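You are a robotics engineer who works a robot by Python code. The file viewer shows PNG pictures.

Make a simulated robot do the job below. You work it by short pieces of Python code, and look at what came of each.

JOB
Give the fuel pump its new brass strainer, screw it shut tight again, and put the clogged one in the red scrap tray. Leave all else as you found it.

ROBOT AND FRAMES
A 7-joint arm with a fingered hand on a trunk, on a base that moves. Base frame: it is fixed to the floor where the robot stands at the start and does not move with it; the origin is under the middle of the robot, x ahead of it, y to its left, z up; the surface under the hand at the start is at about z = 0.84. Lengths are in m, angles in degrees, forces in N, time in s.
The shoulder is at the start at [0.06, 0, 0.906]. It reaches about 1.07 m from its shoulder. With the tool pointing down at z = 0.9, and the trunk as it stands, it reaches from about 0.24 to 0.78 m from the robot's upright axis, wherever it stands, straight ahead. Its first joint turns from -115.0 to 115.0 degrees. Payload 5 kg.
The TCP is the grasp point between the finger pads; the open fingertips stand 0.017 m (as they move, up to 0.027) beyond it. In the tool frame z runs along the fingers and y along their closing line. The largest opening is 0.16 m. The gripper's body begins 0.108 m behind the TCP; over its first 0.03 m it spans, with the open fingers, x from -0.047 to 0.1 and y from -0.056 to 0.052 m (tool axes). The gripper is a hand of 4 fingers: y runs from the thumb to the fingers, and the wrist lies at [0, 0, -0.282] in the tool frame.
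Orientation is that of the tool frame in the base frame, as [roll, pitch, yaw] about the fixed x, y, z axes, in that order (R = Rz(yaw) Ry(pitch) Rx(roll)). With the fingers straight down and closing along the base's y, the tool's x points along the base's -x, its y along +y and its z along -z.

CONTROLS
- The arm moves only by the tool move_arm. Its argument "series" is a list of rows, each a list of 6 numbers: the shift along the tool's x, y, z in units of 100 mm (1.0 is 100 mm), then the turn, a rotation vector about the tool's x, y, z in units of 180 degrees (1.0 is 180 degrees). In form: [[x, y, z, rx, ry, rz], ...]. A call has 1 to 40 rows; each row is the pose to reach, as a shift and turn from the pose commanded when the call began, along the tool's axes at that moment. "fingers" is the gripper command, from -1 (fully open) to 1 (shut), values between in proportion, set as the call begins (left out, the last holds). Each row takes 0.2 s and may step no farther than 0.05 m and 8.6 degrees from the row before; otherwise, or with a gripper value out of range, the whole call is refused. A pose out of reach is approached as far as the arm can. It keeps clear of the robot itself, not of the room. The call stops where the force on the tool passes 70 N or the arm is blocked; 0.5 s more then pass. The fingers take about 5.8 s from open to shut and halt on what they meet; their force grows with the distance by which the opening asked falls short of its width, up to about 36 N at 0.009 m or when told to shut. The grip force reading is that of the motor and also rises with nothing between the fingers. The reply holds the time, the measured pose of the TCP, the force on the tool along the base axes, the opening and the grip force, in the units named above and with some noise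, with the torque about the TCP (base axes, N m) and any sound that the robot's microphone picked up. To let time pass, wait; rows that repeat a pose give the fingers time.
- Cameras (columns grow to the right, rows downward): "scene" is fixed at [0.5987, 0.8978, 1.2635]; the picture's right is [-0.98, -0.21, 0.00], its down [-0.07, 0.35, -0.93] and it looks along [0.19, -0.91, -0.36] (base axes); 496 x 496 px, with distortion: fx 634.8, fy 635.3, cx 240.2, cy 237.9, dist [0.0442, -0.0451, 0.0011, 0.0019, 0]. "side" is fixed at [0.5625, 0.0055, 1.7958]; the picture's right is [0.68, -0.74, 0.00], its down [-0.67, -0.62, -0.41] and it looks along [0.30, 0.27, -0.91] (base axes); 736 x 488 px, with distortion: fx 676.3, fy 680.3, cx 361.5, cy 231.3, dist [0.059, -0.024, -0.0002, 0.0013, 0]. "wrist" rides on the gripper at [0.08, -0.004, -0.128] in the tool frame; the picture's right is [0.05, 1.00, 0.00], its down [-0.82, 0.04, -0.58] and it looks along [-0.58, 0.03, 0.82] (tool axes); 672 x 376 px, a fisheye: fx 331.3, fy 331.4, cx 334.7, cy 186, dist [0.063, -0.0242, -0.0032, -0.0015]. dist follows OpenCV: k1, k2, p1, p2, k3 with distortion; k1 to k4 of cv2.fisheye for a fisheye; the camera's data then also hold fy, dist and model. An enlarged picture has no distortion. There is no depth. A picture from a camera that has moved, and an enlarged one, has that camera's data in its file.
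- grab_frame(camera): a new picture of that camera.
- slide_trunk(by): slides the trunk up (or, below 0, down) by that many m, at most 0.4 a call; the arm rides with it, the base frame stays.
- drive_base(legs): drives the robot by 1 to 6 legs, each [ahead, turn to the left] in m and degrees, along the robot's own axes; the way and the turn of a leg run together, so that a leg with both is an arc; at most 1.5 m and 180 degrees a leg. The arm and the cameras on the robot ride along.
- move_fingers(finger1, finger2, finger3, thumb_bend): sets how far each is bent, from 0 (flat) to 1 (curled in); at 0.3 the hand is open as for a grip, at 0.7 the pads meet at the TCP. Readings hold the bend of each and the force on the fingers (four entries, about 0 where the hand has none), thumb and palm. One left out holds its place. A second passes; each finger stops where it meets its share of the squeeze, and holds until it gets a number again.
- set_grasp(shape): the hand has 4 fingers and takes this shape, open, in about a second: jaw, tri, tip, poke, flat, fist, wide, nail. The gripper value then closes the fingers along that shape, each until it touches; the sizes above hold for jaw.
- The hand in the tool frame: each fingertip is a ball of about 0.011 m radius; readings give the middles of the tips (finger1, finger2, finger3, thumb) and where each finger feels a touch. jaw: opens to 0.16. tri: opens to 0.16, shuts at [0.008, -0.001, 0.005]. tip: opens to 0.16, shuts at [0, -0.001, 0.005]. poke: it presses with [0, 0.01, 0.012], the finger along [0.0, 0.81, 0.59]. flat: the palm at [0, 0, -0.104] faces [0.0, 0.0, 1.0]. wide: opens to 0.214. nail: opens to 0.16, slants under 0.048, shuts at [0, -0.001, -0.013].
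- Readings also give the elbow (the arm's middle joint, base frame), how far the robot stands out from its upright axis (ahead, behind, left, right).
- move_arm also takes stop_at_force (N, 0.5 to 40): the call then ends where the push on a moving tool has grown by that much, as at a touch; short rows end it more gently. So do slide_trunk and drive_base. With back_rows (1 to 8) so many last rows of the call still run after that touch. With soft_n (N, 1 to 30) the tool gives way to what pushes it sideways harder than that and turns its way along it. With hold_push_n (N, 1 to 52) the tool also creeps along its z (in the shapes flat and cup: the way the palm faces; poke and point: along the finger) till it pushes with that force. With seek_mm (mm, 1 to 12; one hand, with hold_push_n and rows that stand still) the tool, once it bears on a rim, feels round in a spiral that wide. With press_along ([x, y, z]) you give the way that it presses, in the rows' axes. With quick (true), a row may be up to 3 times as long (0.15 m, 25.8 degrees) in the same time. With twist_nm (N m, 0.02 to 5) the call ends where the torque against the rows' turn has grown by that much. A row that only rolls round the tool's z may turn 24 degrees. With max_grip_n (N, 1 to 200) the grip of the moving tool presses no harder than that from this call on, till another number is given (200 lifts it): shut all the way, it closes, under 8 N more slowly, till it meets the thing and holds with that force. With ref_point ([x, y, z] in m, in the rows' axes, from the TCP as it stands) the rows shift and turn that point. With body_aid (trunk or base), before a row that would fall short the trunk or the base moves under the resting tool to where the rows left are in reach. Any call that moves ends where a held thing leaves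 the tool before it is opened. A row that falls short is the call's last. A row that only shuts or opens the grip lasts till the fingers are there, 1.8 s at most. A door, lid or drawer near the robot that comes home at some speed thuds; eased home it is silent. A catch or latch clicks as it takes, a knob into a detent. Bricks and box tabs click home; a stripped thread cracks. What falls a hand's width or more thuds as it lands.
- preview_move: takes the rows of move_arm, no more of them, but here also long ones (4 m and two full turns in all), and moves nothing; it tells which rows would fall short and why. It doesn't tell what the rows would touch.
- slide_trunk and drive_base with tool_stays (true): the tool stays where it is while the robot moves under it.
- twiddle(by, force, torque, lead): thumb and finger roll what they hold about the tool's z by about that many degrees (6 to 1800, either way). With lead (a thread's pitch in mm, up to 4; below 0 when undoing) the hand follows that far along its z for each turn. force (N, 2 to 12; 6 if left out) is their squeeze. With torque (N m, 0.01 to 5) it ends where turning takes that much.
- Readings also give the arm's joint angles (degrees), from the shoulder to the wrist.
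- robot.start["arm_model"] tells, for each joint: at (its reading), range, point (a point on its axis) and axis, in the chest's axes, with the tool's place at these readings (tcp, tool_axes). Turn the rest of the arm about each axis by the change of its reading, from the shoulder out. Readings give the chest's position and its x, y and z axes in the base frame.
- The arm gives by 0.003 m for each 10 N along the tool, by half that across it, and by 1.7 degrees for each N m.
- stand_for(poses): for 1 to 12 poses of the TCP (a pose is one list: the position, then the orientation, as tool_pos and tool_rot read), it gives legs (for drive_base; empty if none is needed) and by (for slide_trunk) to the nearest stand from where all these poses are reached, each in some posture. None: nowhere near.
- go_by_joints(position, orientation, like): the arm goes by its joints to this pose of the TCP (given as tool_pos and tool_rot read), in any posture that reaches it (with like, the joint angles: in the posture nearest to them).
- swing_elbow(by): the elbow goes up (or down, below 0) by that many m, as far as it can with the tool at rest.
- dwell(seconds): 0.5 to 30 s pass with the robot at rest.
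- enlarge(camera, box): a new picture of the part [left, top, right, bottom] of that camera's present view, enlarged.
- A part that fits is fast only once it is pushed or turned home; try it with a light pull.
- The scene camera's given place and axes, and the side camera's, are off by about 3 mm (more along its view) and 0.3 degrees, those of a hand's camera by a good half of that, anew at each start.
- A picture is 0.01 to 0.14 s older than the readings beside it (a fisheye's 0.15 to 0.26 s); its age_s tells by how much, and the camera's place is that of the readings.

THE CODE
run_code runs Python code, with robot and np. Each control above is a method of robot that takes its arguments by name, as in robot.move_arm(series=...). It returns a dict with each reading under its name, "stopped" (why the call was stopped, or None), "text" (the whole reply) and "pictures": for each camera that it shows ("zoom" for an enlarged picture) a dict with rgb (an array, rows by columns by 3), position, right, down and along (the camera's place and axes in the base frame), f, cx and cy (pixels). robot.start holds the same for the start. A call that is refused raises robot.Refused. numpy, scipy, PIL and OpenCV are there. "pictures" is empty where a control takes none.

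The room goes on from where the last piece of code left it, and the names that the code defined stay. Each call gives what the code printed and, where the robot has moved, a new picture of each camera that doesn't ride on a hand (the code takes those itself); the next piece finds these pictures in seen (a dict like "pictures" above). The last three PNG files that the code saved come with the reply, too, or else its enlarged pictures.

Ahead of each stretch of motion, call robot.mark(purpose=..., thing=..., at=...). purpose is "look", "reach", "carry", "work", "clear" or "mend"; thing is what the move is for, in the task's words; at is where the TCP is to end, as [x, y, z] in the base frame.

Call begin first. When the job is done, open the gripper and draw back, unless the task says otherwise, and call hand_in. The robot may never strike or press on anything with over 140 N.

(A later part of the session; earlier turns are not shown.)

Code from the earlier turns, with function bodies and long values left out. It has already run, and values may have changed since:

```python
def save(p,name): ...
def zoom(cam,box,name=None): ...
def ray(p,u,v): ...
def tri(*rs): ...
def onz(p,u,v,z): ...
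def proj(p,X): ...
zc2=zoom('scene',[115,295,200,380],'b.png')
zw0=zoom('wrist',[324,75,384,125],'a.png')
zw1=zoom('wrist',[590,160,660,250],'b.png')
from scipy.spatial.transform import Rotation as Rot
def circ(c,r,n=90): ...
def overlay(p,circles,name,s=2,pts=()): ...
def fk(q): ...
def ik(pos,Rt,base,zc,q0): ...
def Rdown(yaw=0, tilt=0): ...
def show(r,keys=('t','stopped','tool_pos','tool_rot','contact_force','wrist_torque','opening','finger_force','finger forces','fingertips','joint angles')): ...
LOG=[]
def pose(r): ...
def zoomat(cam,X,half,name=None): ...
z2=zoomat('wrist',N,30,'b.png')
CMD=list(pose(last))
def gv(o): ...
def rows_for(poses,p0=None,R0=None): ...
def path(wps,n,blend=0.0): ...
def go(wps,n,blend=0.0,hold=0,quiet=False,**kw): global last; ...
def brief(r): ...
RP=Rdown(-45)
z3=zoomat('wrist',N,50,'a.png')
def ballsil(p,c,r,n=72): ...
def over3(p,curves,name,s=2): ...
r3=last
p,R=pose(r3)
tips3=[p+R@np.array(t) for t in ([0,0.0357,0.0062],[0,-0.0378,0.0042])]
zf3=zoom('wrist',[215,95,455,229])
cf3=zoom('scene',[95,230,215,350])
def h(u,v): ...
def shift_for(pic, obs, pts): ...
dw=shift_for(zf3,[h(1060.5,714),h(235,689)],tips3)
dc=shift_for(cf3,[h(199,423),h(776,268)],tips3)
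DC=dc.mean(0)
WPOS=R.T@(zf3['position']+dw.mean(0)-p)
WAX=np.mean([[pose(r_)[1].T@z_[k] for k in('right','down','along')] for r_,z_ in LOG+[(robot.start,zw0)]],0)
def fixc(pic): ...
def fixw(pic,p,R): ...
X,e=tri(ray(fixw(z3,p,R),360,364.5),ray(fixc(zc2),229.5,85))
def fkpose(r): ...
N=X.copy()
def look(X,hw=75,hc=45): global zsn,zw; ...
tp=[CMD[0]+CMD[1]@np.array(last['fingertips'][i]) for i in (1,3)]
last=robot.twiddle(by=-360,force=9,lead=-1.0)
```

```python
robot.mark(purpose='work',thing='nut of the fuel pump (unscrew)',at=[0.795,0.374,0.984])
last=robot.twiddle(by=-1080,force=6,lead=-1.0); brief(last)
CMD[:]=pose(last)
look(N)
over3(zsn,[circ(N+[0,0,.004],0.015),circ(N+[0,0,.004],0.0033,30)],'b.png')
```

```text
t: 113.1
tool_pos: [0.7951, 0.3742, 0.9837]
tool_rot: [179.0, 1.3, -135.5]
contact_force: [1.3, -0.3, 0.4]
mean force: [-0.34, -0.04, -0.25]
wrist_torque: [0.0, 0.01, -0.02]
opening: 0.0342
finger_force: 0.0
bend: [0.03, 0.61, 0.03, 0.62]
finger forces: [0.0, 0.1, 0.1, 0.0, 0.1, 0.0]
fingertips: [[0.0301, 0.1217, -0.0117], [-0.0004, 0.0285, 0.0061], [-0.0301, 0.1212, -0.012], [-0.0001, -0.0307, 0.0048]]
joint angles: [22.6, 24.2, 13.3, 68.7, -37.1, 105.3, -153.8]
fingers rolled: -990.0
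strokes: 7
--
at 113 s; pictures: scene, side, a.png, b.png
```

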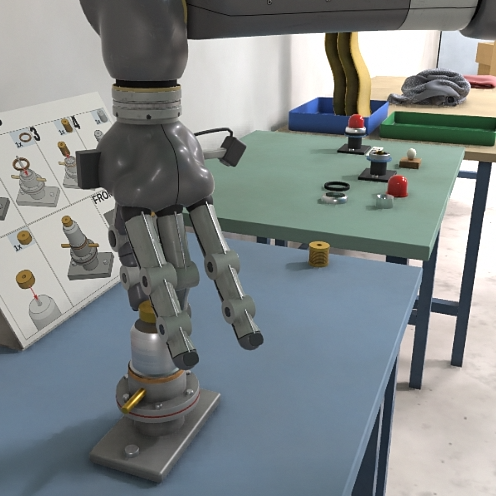

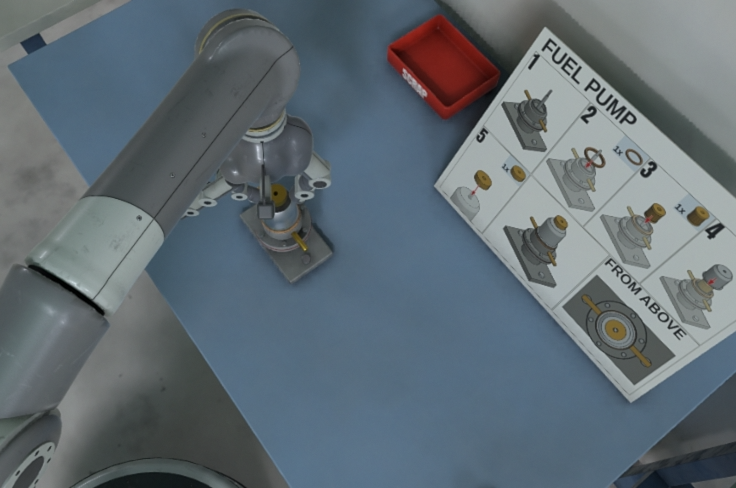

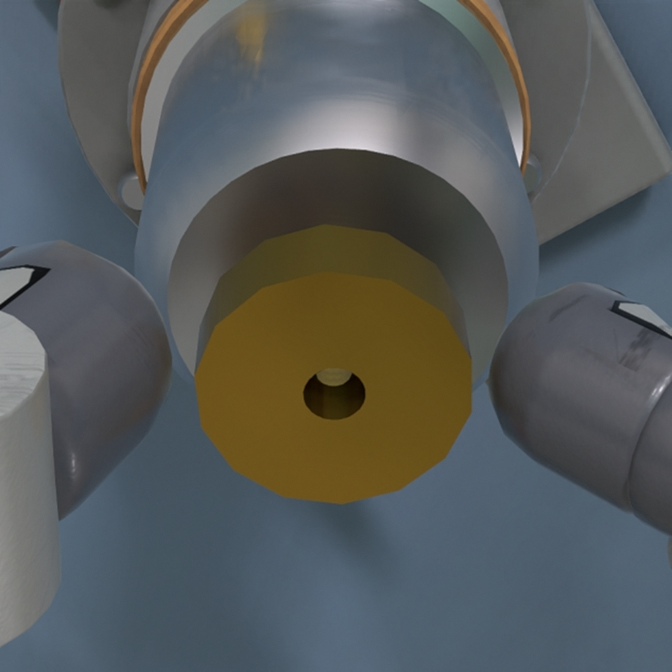

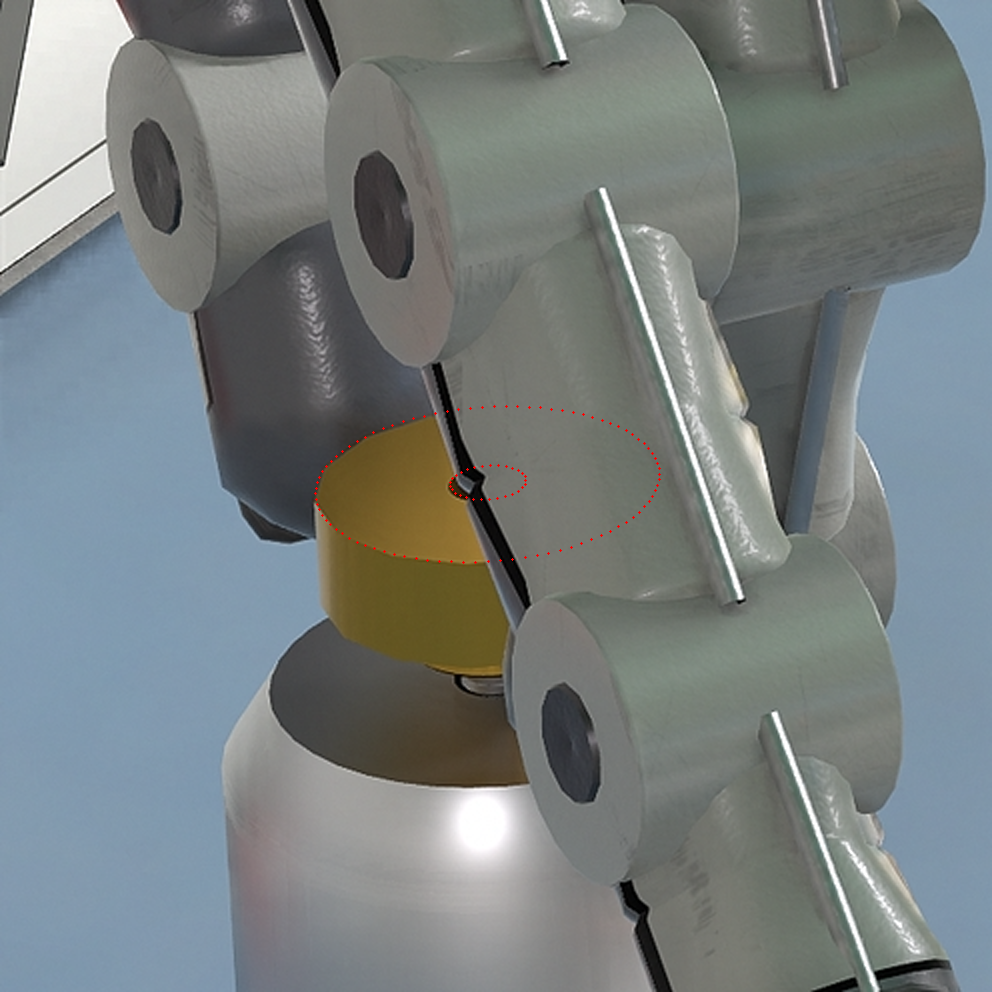

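```python
robot.mark(purpose='work',thing='nut of the fuel pump (unscrew)',at=[0.795,0.374,0.99])
rolled=1350
for i in range(2):
    last=robot.twiddle(by=-1800,force=6,lead=-1.0); brief(last)
    rolled-=last.get('fingers rolled',0)
    if last['stopped'] or last['finger_force']>1: break
print(rolled,last['stopped'])
CMD[:]=pose(last)
look(CMD[0])
dz=rolled/360/1000
over3(zsn,[circ(N+[0,0,dz],0.015),circ(N+[0,0,dz],0.0033,30)],'b.png')
```

```text
t: 128.5
tool_pos: [0.7948, 0.3742, 0.9881]
tool_rot: [179.0, 1.3, -135.1]
contact_force: [-0.9, -0.2, -0.5]
wrist_torque: [0.02, -0.01, -0.02]
opening: 0.0238
finger_force: 5.5
bend: [0.24, 0.64, 0.16, 0.64]
finger forces: [0.0, 5.2, 0.0, 0.0, 5.2, 0.0]
fingertips: [[0.0304, 0.0979, 0.0027], [-0.0005, 0.0225, 0.0064], [-0.0303, 0.1064, 0.0001], [0.0004, -0.0234, 0.0041]]
touch: [-, [0.0, 0.0142, 0.0062], -, [-0.0022, -0.0145, 0.0035]]
joint angles: [22.4, 24.1, 13.0, 68.2, -37.5, 106.2, -154.6]
fingers rolled: -180.0
strokes: 2
stopped: it has come off its thread and is still held
--
1530.0 it has come off its thread and is still held
at 129 s; pictures: scene, side, a.png, b.png
```

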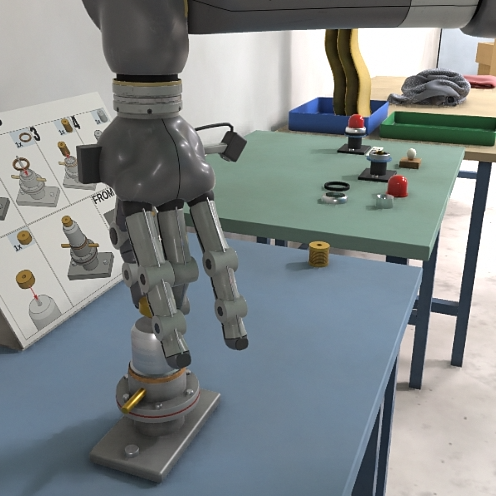

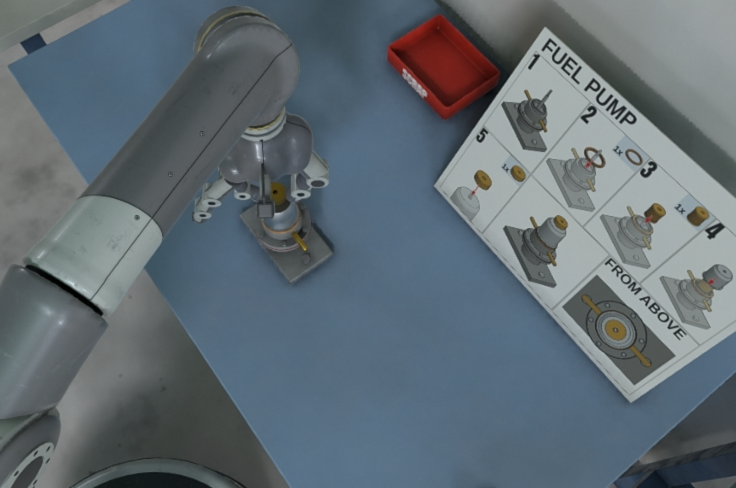

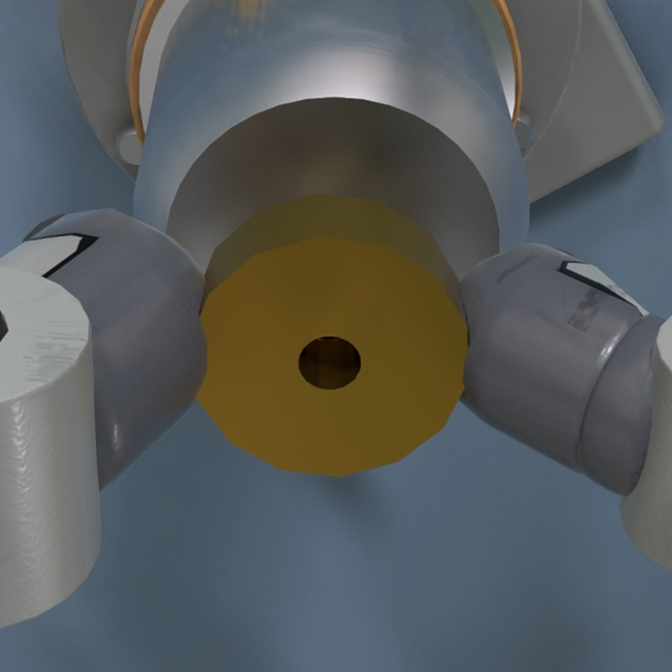

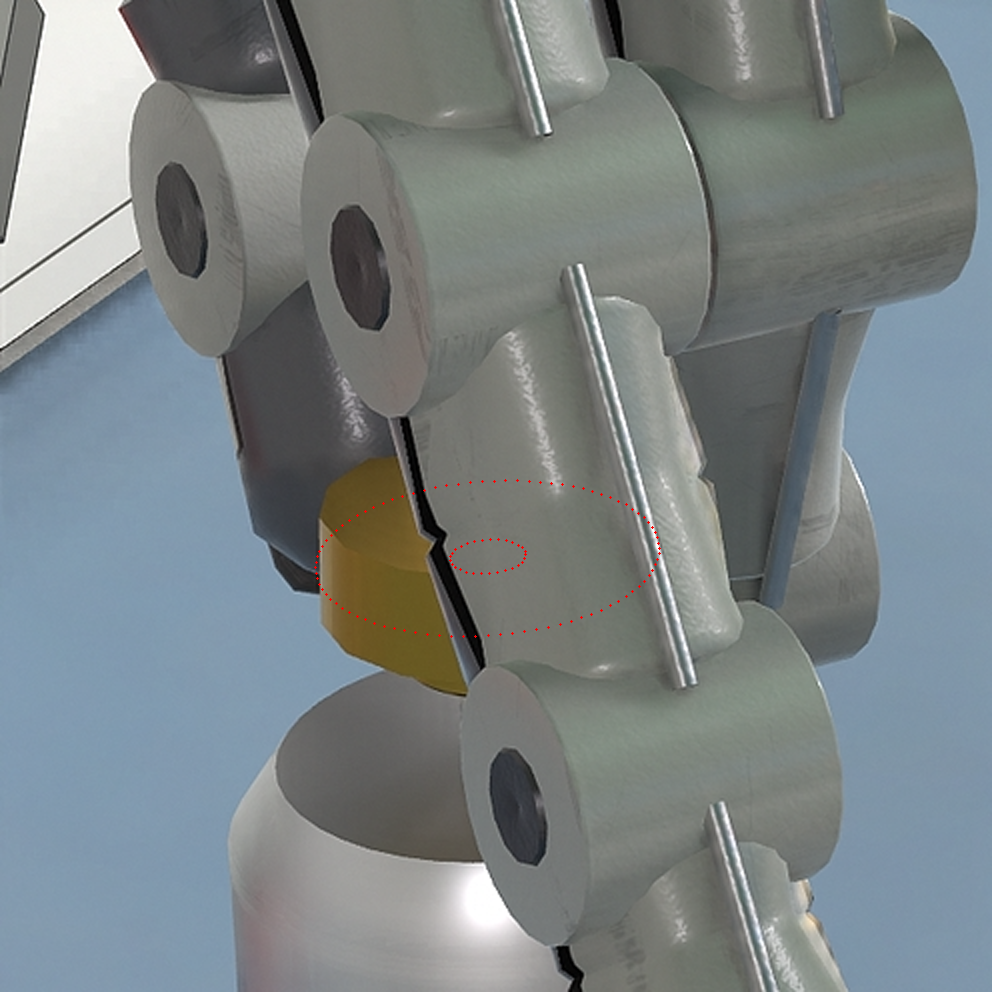

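```python
def Rz(a): return Rot.from_euler('z',a,degrees=True).as_matrix()
PN=np.array([0.76,0.15,0.86])
robot.mark(purpose='carry',thing='nut of the fuel pump',at=[0.76,0.15,0.858])
go([(CMD[0]+[0,0,0.016],None)],4,fingers=1,max_grip_n=6,stop_at_force=6)
if not last['stopped'] and last['opening']>0.018:
    R1=Rz(-90)@CMD[1]
    go([(CMD[0]+[0,0,0.02],None),([0.765,0.17,1.015],Rz(-80)@CMD[1]),([0.76,0.15,0.95],R1),([0.76,0.15,0.872],R1)],22,blend=0.02)
    look(CMD[0],75,35)
    zst=fixc(zoomat('scene',N-[0,0,0.02],40,'c.png'))
```

```text
t: 129.9
tool_pos: [0.796, 0.3744, 1.0047]
tool_rot: [179.1, 1.3, -135.1]
contact_force: [-0.2, 0.4, -0.2]
wrist_torque: [-0.02, -0.04, -0.01]
opening: 0.0237
finger_force: 5.8
bend: [0.24, 0.64, 0.16, 0.64]
finger forces: [0.0, 4.9, 0.0, 0.0, 5.0, 0.0]
fingertips: [[0.0304, 0.0979, 0.0027], [0.0003, 0.0221, 0.0061], [-0.0303, 0.1064, 0.0001], [0.0004, -0.0234, 0.0041]]
touch: [-, [0.0003, 0.0142, 0.0056], -, [-0.0003, -0.0138, 0.0043]]
joint angles: [22.1, 24.5, 12.8, 65.2, -39.2, 109.8, -156.4]
joints allow a turn about the tool's z of: [360.0, -20.0]
--
Traceback (most recent call last):
  File "code18", line 8, in <module>
    go([(CMD[0]+[0,0,0.02],None),([0.765,0.17,1.015],Rz(-80)@CMD[1]),([0.76,0.15,0.95],R1),([0.76,0.15,0.872],R1)],22,blend=0.02)
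    ~~^^^^^^^^^^^^^^^^^^^^^^^^^^^^^^^^^^^^^^^^^^^^^^^^^^^^^^^^^^^^^^^^^^^^^^^^^^^^^^^^^^^^^^^^^^^^^^^^^^^^^^^^^^^^^^^^^^^^^^^^^^^
  File "code11", line 25, in go
    last=robot.move_arm(series=rows_for(ps),**kw)
Refused: row 10 steps farther than a row can; nothing moved
at 130 s; pictures: scene, side
```

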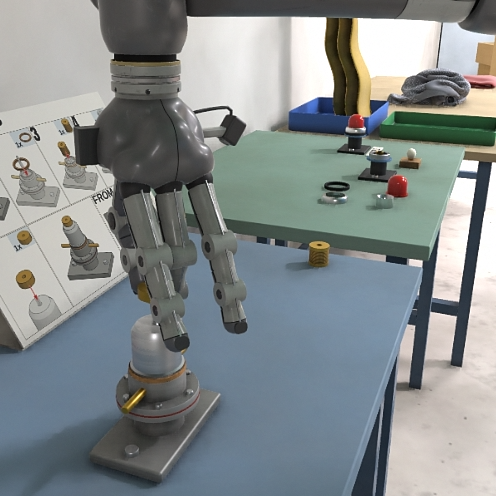

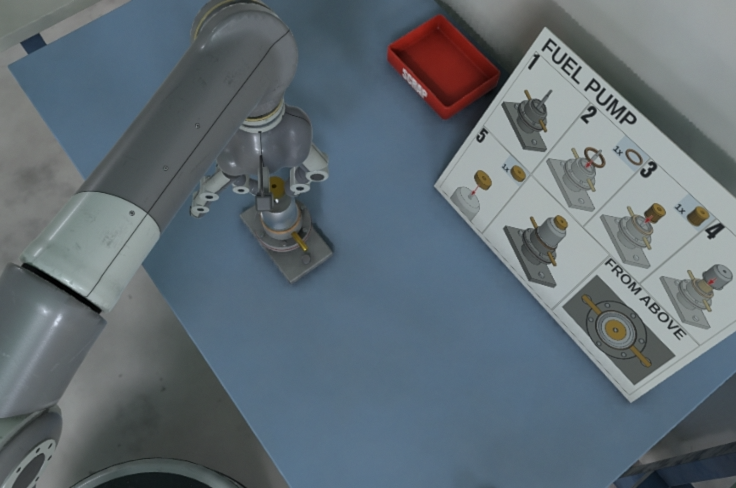

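```python
def okrows(ps):
    pp,RR=CMD
    for p_,R_ in ps:
        if np.linalg.norm(p_-pp)>0.047 or np.degrees(Rot.from_matrix(RR.T@R_).magnitude())>8.2: return False
        pp,RR=p_,R_
    return True
def go(wps,n,blend=0.0,hold=0,quiet=False,**kw):
    global last
    while not okrows(path(wps,n,blend)): n+=1
    ps=path(wps,n,blend); ps+= [ps[-1]]*hold
    last=robot.move_arm(series=rows_for(ps),**kw)
    if last['stopped'] or 'hold_push_n' in kw or 'soft_n' in kw: CMD[:]=pose(last)
    else: CMD[:]=ps[-1]
    if not quiet: brief(last)
    return last
look(CMD[0]); zoomat('side',CMD[0],35,'c.png');
```

```text
at 130 s; pictures: a.png, b.png, c.png
```

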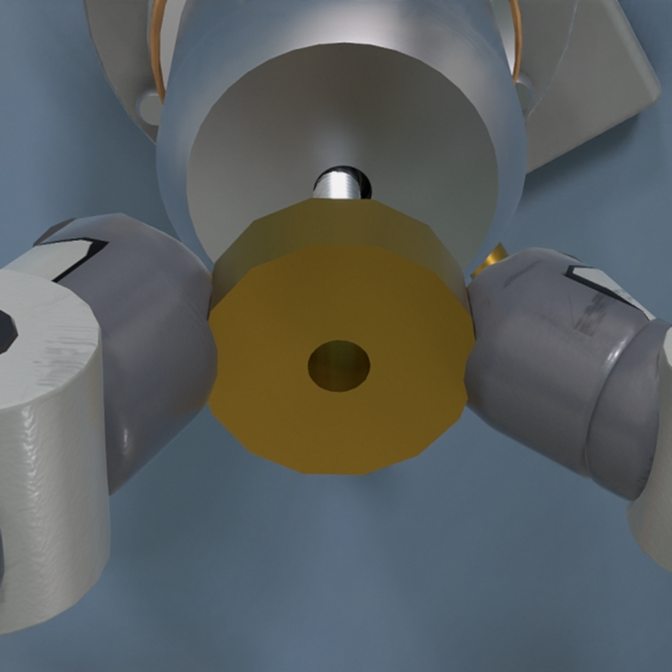

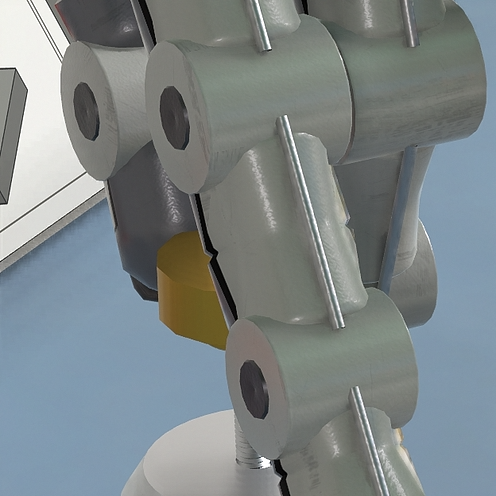

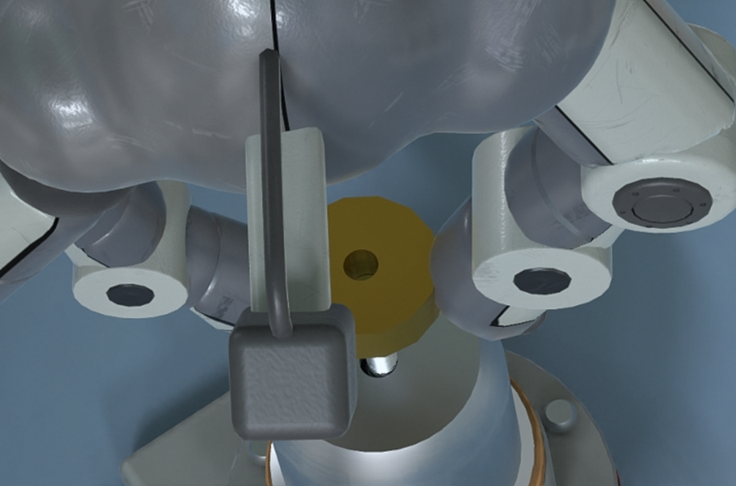

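```python
R1=Rz(-90)@CMD[1]
go([([0.79,0.35,1.015],Rz(-8)@CMD[1]),([0.765,0.17,1.005],Rz(-70)@CMD[1]),([0.76,0.15,0.94],R1),([0.76,0.15,0.870],R1)],20,blend=0.02,hold=1)
look(CMD[0],75,35)
zst=fixc(zoomat('scene',N-[0,0,0.02],40,'c.png'))
```

```text
t: 134.5
tool_pos: [0.7598, 0.1481, 0.8717]
tool_rot: [179.1, 1.2, 135.0]
contact_force: [0.3, 0.1, -0.9]
wrist_torque: [-0.01, -0.01, 0.03]
opening: 0.0237
finger_force: 6.1
bend: [0.24, 0.64, 0.16, 0.64]
finger forces: [0.1, 4.8, 0.0, 0.0, 5.0, 0.0]
fingertips: [[0.0304, 0.0979, 0.0027], [0.0003, 0.0221, 0.0061], [-0.0303, 0.1064, 0.0001], [0.0004, -0.0234, 0.0041]]
touch: [-, [0.0005, 0.0141, 0.0059], -, [0.0003, -0.0147, 0.0038]]
joint angles: [31.4, 19.3, -5.6, 92.1, -20.4, 79.3, -80.5]
joints allow a turn about the tool's z of: [350.0, -100.0]
--
at 135 s; pictures: scene, side, a.png, b.png, c.png
```

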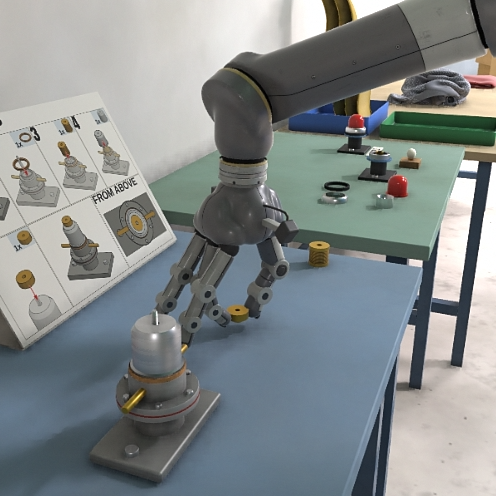

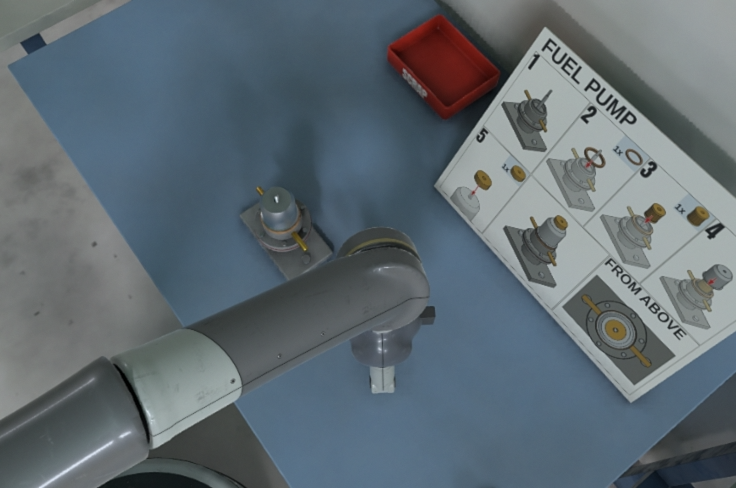

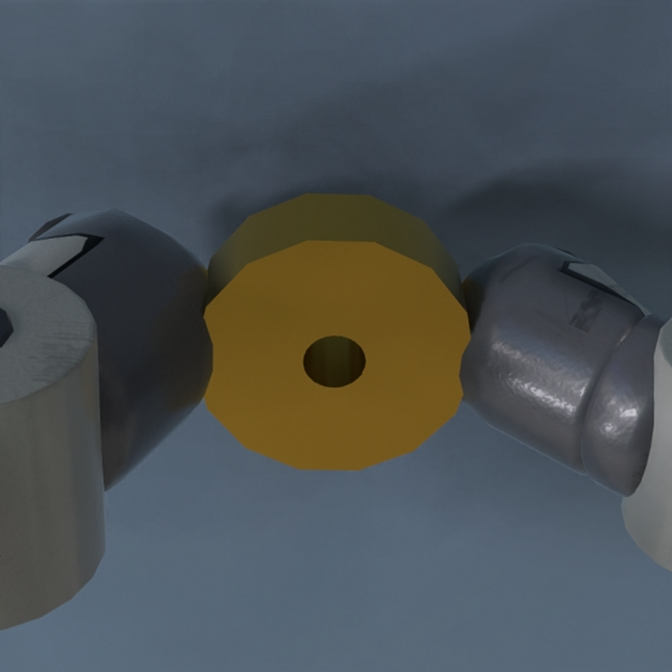

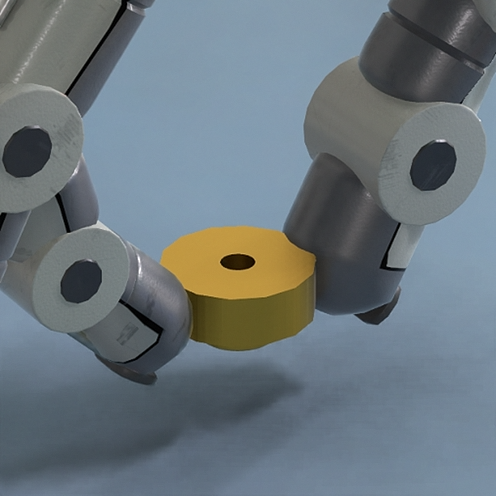

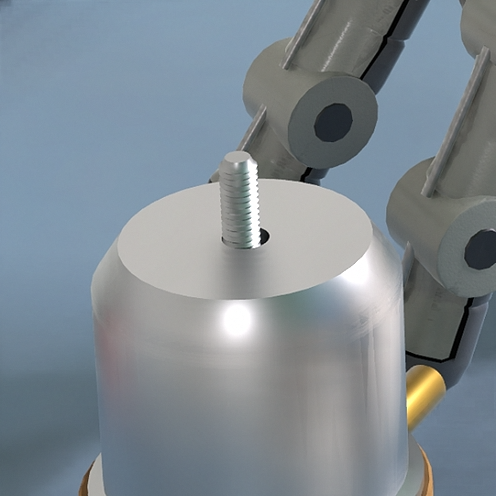

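```python
print('nut in tool',CMD[1].T@(tri(ray(zw,334.5,361.5),ray(zsn,237.5,262))[0]-CMD[0]),tri(ray(zw,334.5,361.5),ray(zsn,237.5,262))[1])
go([(CMD[0]-[0,0,0.019],None)],10,stop_at_force=2)
look(CMD[0],75,35)
```

```text
nut in tool [-0.0006  0.0008  0.0004] [np.float64(0.00023851858397502918), np.float64(0.00023851858397490262)]
t: 136.5
tool_pos: [0.7595, 0.1496, 0.8598]
tool_rot: [179.2, 1.2, 135.0]
contact_force: [-0.4, -0.6, 1.3]
wrist_torque: [-0.02, 0.04, 0.02]
opening: 0.0238
finger_force: 6.4
bend: [0.24, 0.64, 0.16, 0.64]
finger forces: [0.0, 5.3, 0.0, 0.0, 6.5, 0.1]
fingertips: [[0.0304, 0.0979, 0.0027], [0.0003, 0.0221, 0.0061], [-0.0303, 0.1064, 0.0001], [0.0004, -0.0234, 0.0041]]
touch: [-, [0.0001, 0.014, 0.0062], -, [0.0012, -0.0164, 0.0072]]
joint angles: [31.4, 19.8, -5.6, 93.0, -19.7, 77.6, -80.0]
joints allow a turn about the tool's z of: [350.0, -100.0]
stopped in row 8: the force on the tool changed by as much as was asked; the commanded pose now lies on the row's line, as far along as the tool got
--
at 137 s; pictures: scene, side, a.png, b.png
```

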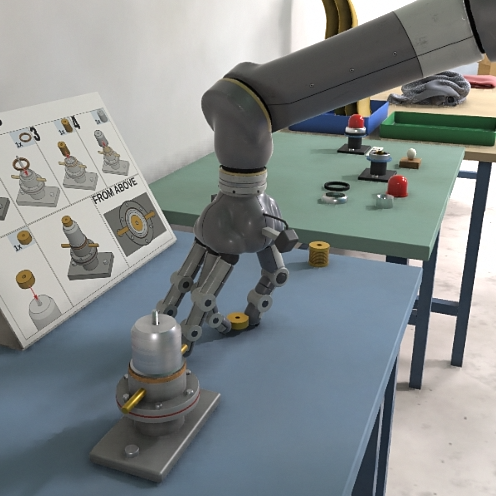

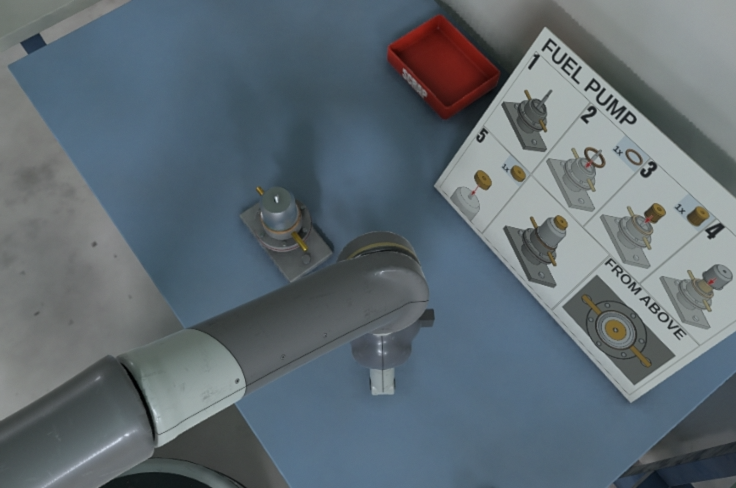

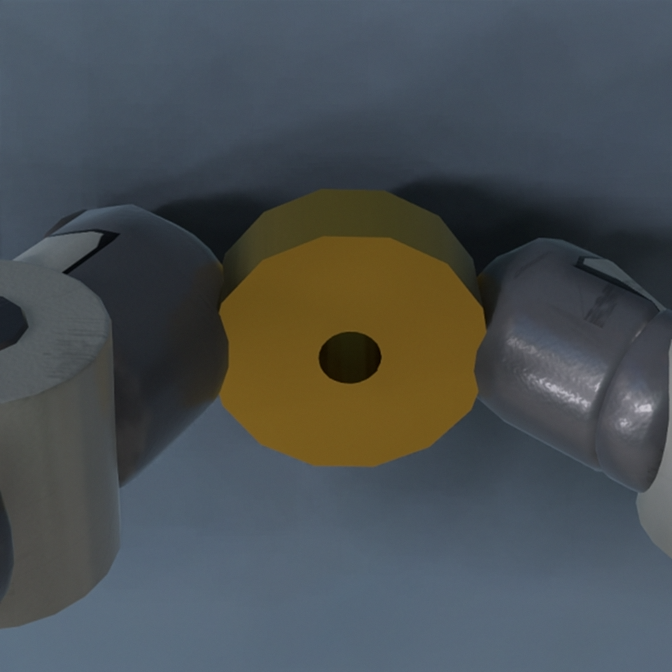

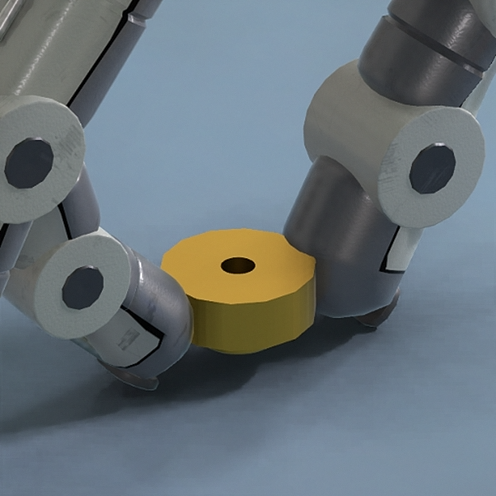

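```python
robot.mark(purpose='clear',thing='nut of the fuel pump',at=[0.76,0.15,0.86])
ZNAIL=CMD[0][2]; RN=CMD[1].copy()
go([(CMD[0]+[0,0,0.0005],None)],3,fingers=gv(0.04))
look(CMD[0],75,35)
```

```text
t: 138.3
tool_pos: [0.761, 0.149, 0.8594]
tool_rot: [179.1, 1.2, 135.0]
contact_force: [0.2, -0.4, 0.0]
wrist_torque: [-0.01, 0.02, -0.02]
opening: 0.0404
finger_force: 0.0
bend: [0.03, 0.6, 0.02, 0.59]
finger forces: [0.0, 0.1, 0.0, 0.0, 0.2, 0.1]
fingertips: [[0.0293, 0.1228, -0.0118], [-0.0004, 0.0309, 0.0078], [-0.0304, 0.1245, -0.014], [-0.0004, -0.0346, 0.0035]]
joint angles: [31.4, 19.9, -5.6, 92.8, -19.7, 77.6, -80.0]
joints allow a turn about the tool's z of: [350.0, -100.0]
--
at 138 s; pictures: scene, side, a.png, b.png
```

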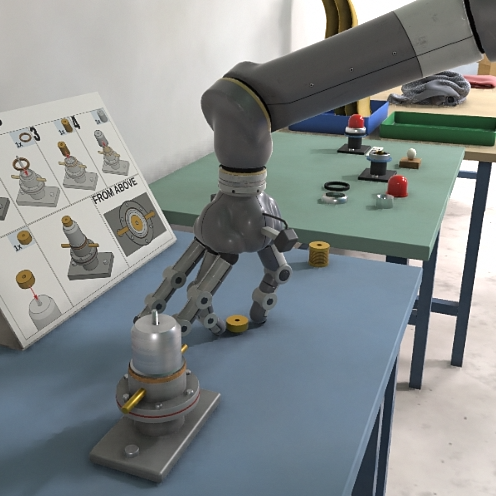

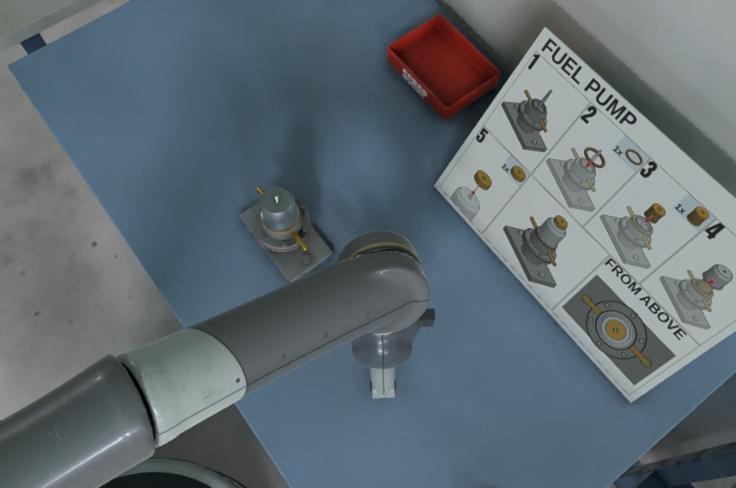

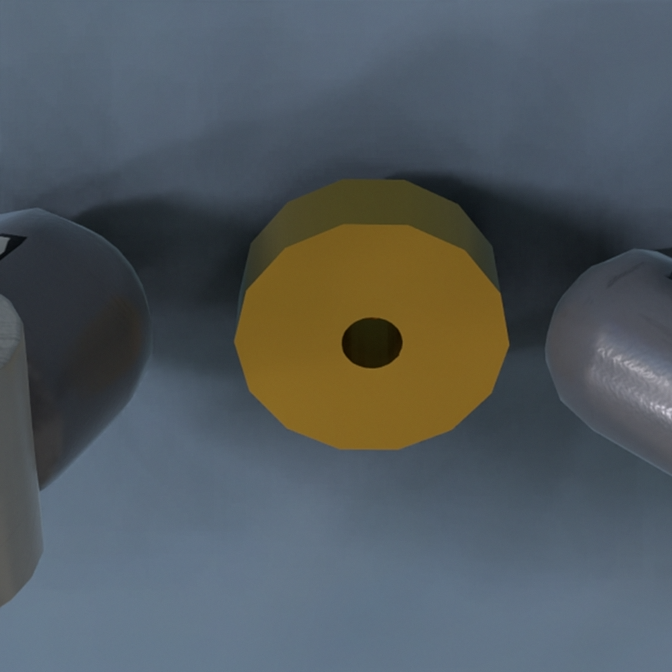

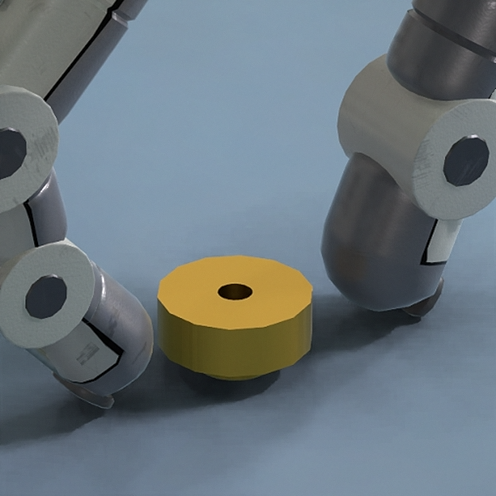

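```python
NUT,e=tri(ray(zw,372,342.5),ray(zsn,235.5,292)); print('nut parked',NUT,e); nut_ref=zsn
B=onz(zst,244.5,239,0.965); print('bowl top',B,'stud tip',onz(zst,238,157,0.979))
robot.mark(purpose='reach',thing='bowl of the fuel pump',at=[0.794,0.374,0.955])
G=np.r_[B[:2],0.955]
go([([0.76,0.155,0.94],None),([0.785,0.29,1.025],RP),(np.r_[G[:2],1.025],RP),(G,RP)],20,blend=0.018,hold=1,fingers=gv(0.066))
def tipsover(extra=()):
    tp=[CMD[0]+CMD[1]@np.array(last['fingertips'][i]) for i in (1,3)]
    for pic,nm in ((zw,'a.png'),(zsn,'b.png')):
        over3(pic,[ballsil(pic,tp[0],0.010),ballsil(pic,tp[1],0.0125)]+list(extra),nm)
look(CMD[0]+[0,0,0.005],115,55); tipsover([circ(B,0.0198),circ(N-[0,0,.001],0.002,20)])
```

```text
nut parked [0.7616 0.1496 0.8538] [np.float64(0.00031169943506216666), np.float64(0.00031169943506197703)]
bowl top [0.7942 0.3748 0.965 ] stud tip [0.7949 0.3739 0.979 ]
t: 142.7
tool_pos: [0.7956, 0.3741, 0.9552]
tool_rot: [179.9, -0.2, 134.9]
contact_force: [-0.7, -0.3, 1.1]
wrist_torque: [0.03, 0.0, -0.03]
opening: 0.0648
finger_force: 0.0
bend: [0.03, 0.54, 0.02, 0.54]
finger forces: [0.1, 0.0, 0.0, 0.0, 0.1, 0.0]
fingertips: [[0.0293, 0.1228, -0.0118], [0.0, 0.0435, 0.0077], [-0.0304, 0.125, -0.0153], [-0.0009, -0.0446, 0.0039]]
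joint angles: [13.3, 24.1, 0.3, 72.5, -30.9, 100.3, -64.5]
joints allow a turn about the tool's z of: [320.0, -110.0]
--
at 143 s; pictures: scene, side, a.png, b.png
```

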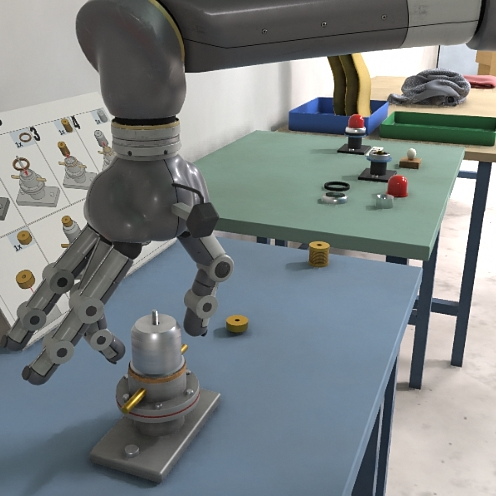

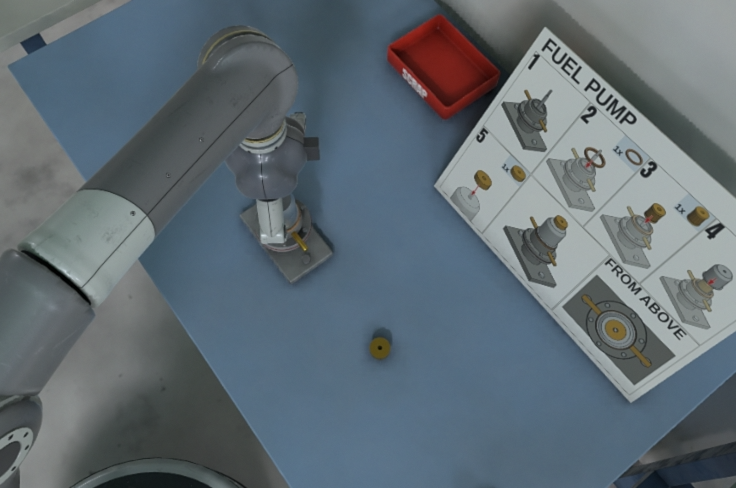

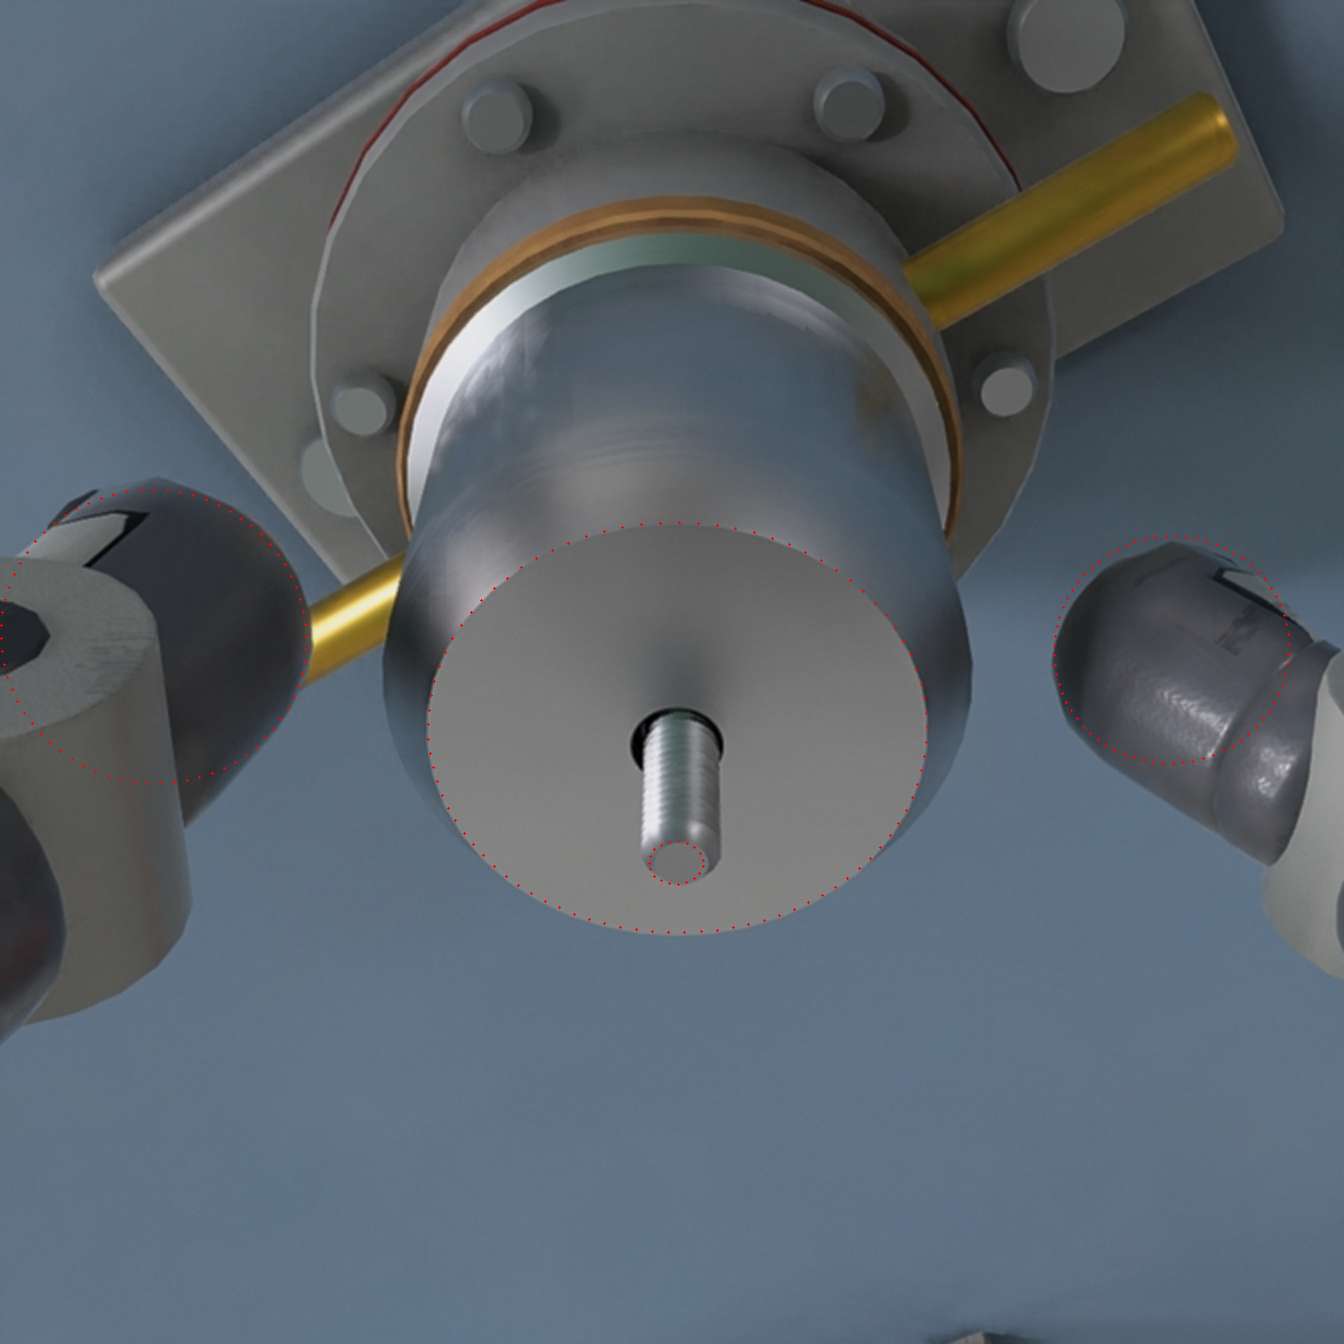

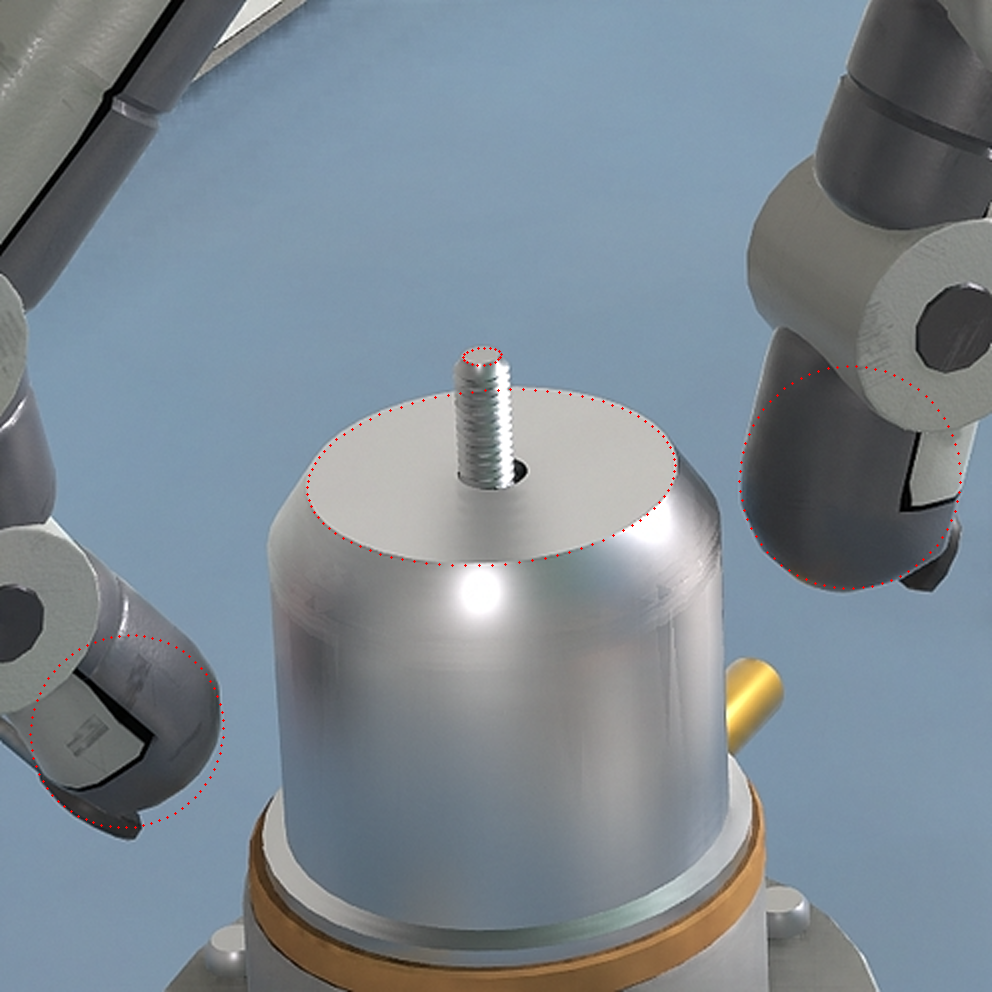

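```python
bowl_ref=zsn; GB=CMD[0].copy()
robot.mark(purpose='reach',thing='bowl of the fuel pump',at=list(GB))
go([(CMD[0],None)],1,fingers=1,max_grip_n=8)
if last['finger_force']<5: go([(CMD[0],None)],2)
robot.mark(purpose='carry',thing='bowl of the fuel pump',at=[0.66,0.24,0.875])
if last['finger_force']>5:
    go([(CMD[0]+[0,0,0.072],None)],10,stop_at_force=7)
look(N,115,80)
```

```text
t: 144.2
tool_pos: [0.7956, 0.3744, 0.9548]
tool_rot: [179.9, -0.2, 134.9]
contact_force: [0.1, -0.3, 0.1]
mean force: [-0.19, 0.08, 0.08]
wrist_torque: [0.01, 0.03, -0.01]
opening: 0.0475
finger_force: 8.8
bend: [0.11, 0.59, 0.12, 0.58]
finger forces: [0.1, 6.8, 0.0, 0.0, 6.6, 0.1]
fingertips: [[0.0298, 0.1137, -0.006], [0.0002, 0.0335, 0.0065], [-0.03, 0.1134, -0.0042], [-0.0007, -0.0371, 0.0044]]
touch: [-, [0.0004, 0.0248, 0.0058], -, [0.001, -0.0268, 0.0041]]
joint angles: [13.3, 24.1, 0.3, 72.5, -30.9, 100.3, -64.5]
joints allow a turn about the tool's z of: [320.0, -110.0]
--
t: 147.6
tool_pos: [0.7953, 0.3736, 1.0258]
tool_rot: [179.9, -0.2, 134.9]
contact_force: [0.1, 0.9, -1.2]
wrist_torque: [0.0, 0.03, 0.02]
opening: 0.0476
finger_force: 8.3
bend: [0.26, 0.59, 0.27, 0.58]
finger forces: [0.0, 7.2, 0.0, 0.0, 7.0, 0.0]
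fingertips: [[0.0304, 0.0943, 0.004], [0.0002, 0.0335, 0.0065], [-0.0302, 0.0952, 0.0053], [-0.0007, -0.0371, 0.0044]]
touch: [-, [0.0011, 0.0253, 0.0058], -, [0.0012, -0.027, 0.004]]
joint angles: [12.8, 25.0, -0.5, 60.7, -38.1, 115.6, -72.2]
joints allow a turn about the tool's z of: [310.0, -100.0]
--
at 148 s; pictures: scene, side, a.png, b.png
```

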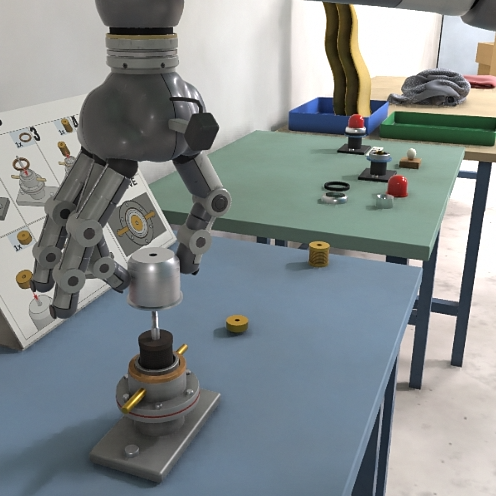

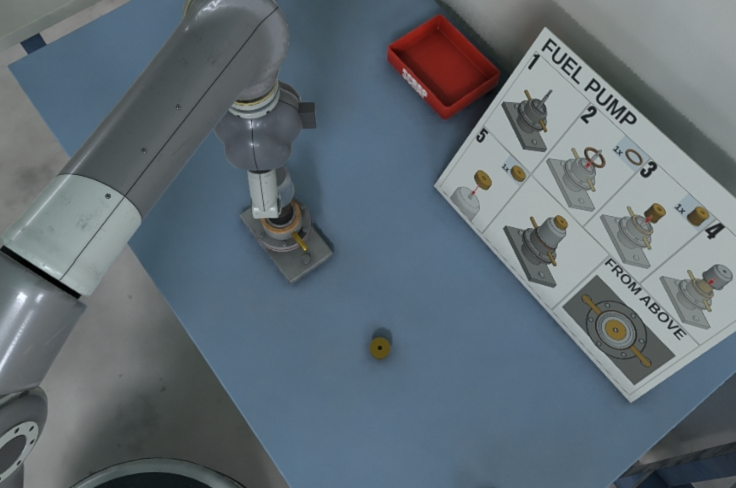

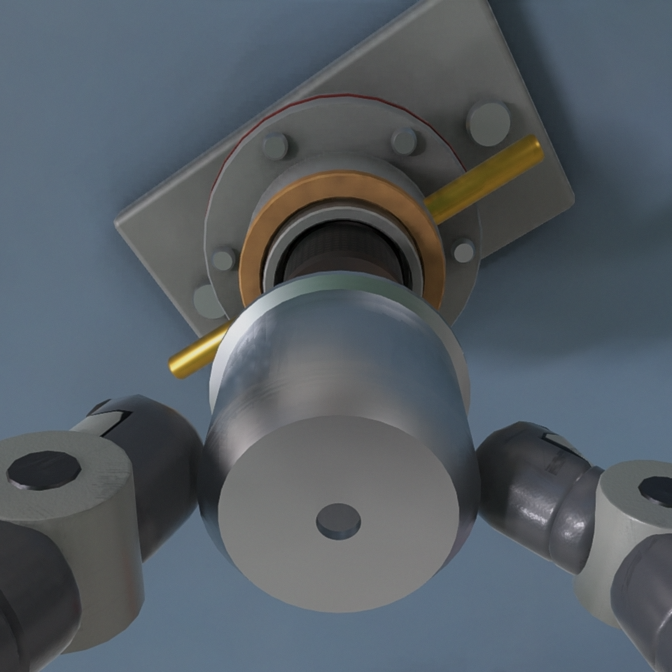

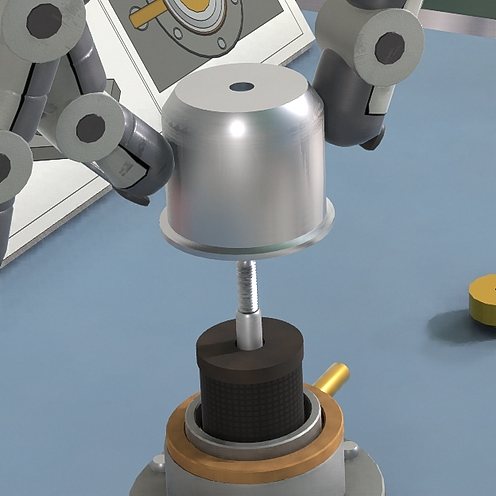

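```python
robot.mark(purpose='carry',thing='bowl of the fuel pump',at=[0.645,0.19,0.875])
go([([0.66,0.21,1.025],None),([0.645,0.19,0.96],None),([0.645,0.19,0.882],None)],18,blend=0.02,quiet=True)
go([(CMD[0]-[0,0,0.013],None)],7,stop_at_force=2)
look(CMD[0],115,45)
zold=fixc(zoomat('scene',N-[0,0,0.04],45,'c.png'))
```

```text
t: 153.0
tool_pos: [0.6447, 0.1896, 0.8737]
tool_rot: [179.9, -0.2, 134.9]
contact_force: [1.0, 0.1, 1.6]
wrist_torque: [0.01, 0.03, 0.0]
opening: 0.0476
finger_force: 7.9
bend: [0.26, 0.59, 0.27, 0.58]
finger forces: [0.1, 7.7, 0.0, 0.0, 7.5, 0.0]
fingertips: [[0.0304, 0.0943, 0.004], [0.0002, 0.0335, 0.0065], [-0.0302, 0.0952, 0.0053], [-0.0007, -0.0371, 0.0044]]
touch: [-, [0.0012, 0.0247, 0.0058], -, [0.0004, -0.0269, 0.0041]]
joint angles: [25.4, 3.4, -8.5, 112.2, -20.7, 76.1, -76.0]
joints allow a turn about the tool's z of: [250.0, -90.0]
stopped in row 5: the force on the tool changed by as much as was asked; the commanded pose now lies on the row's line, as far along as the tool got
--
at 153 s; pictures: scene, side, a.png, b.png, c.png
```

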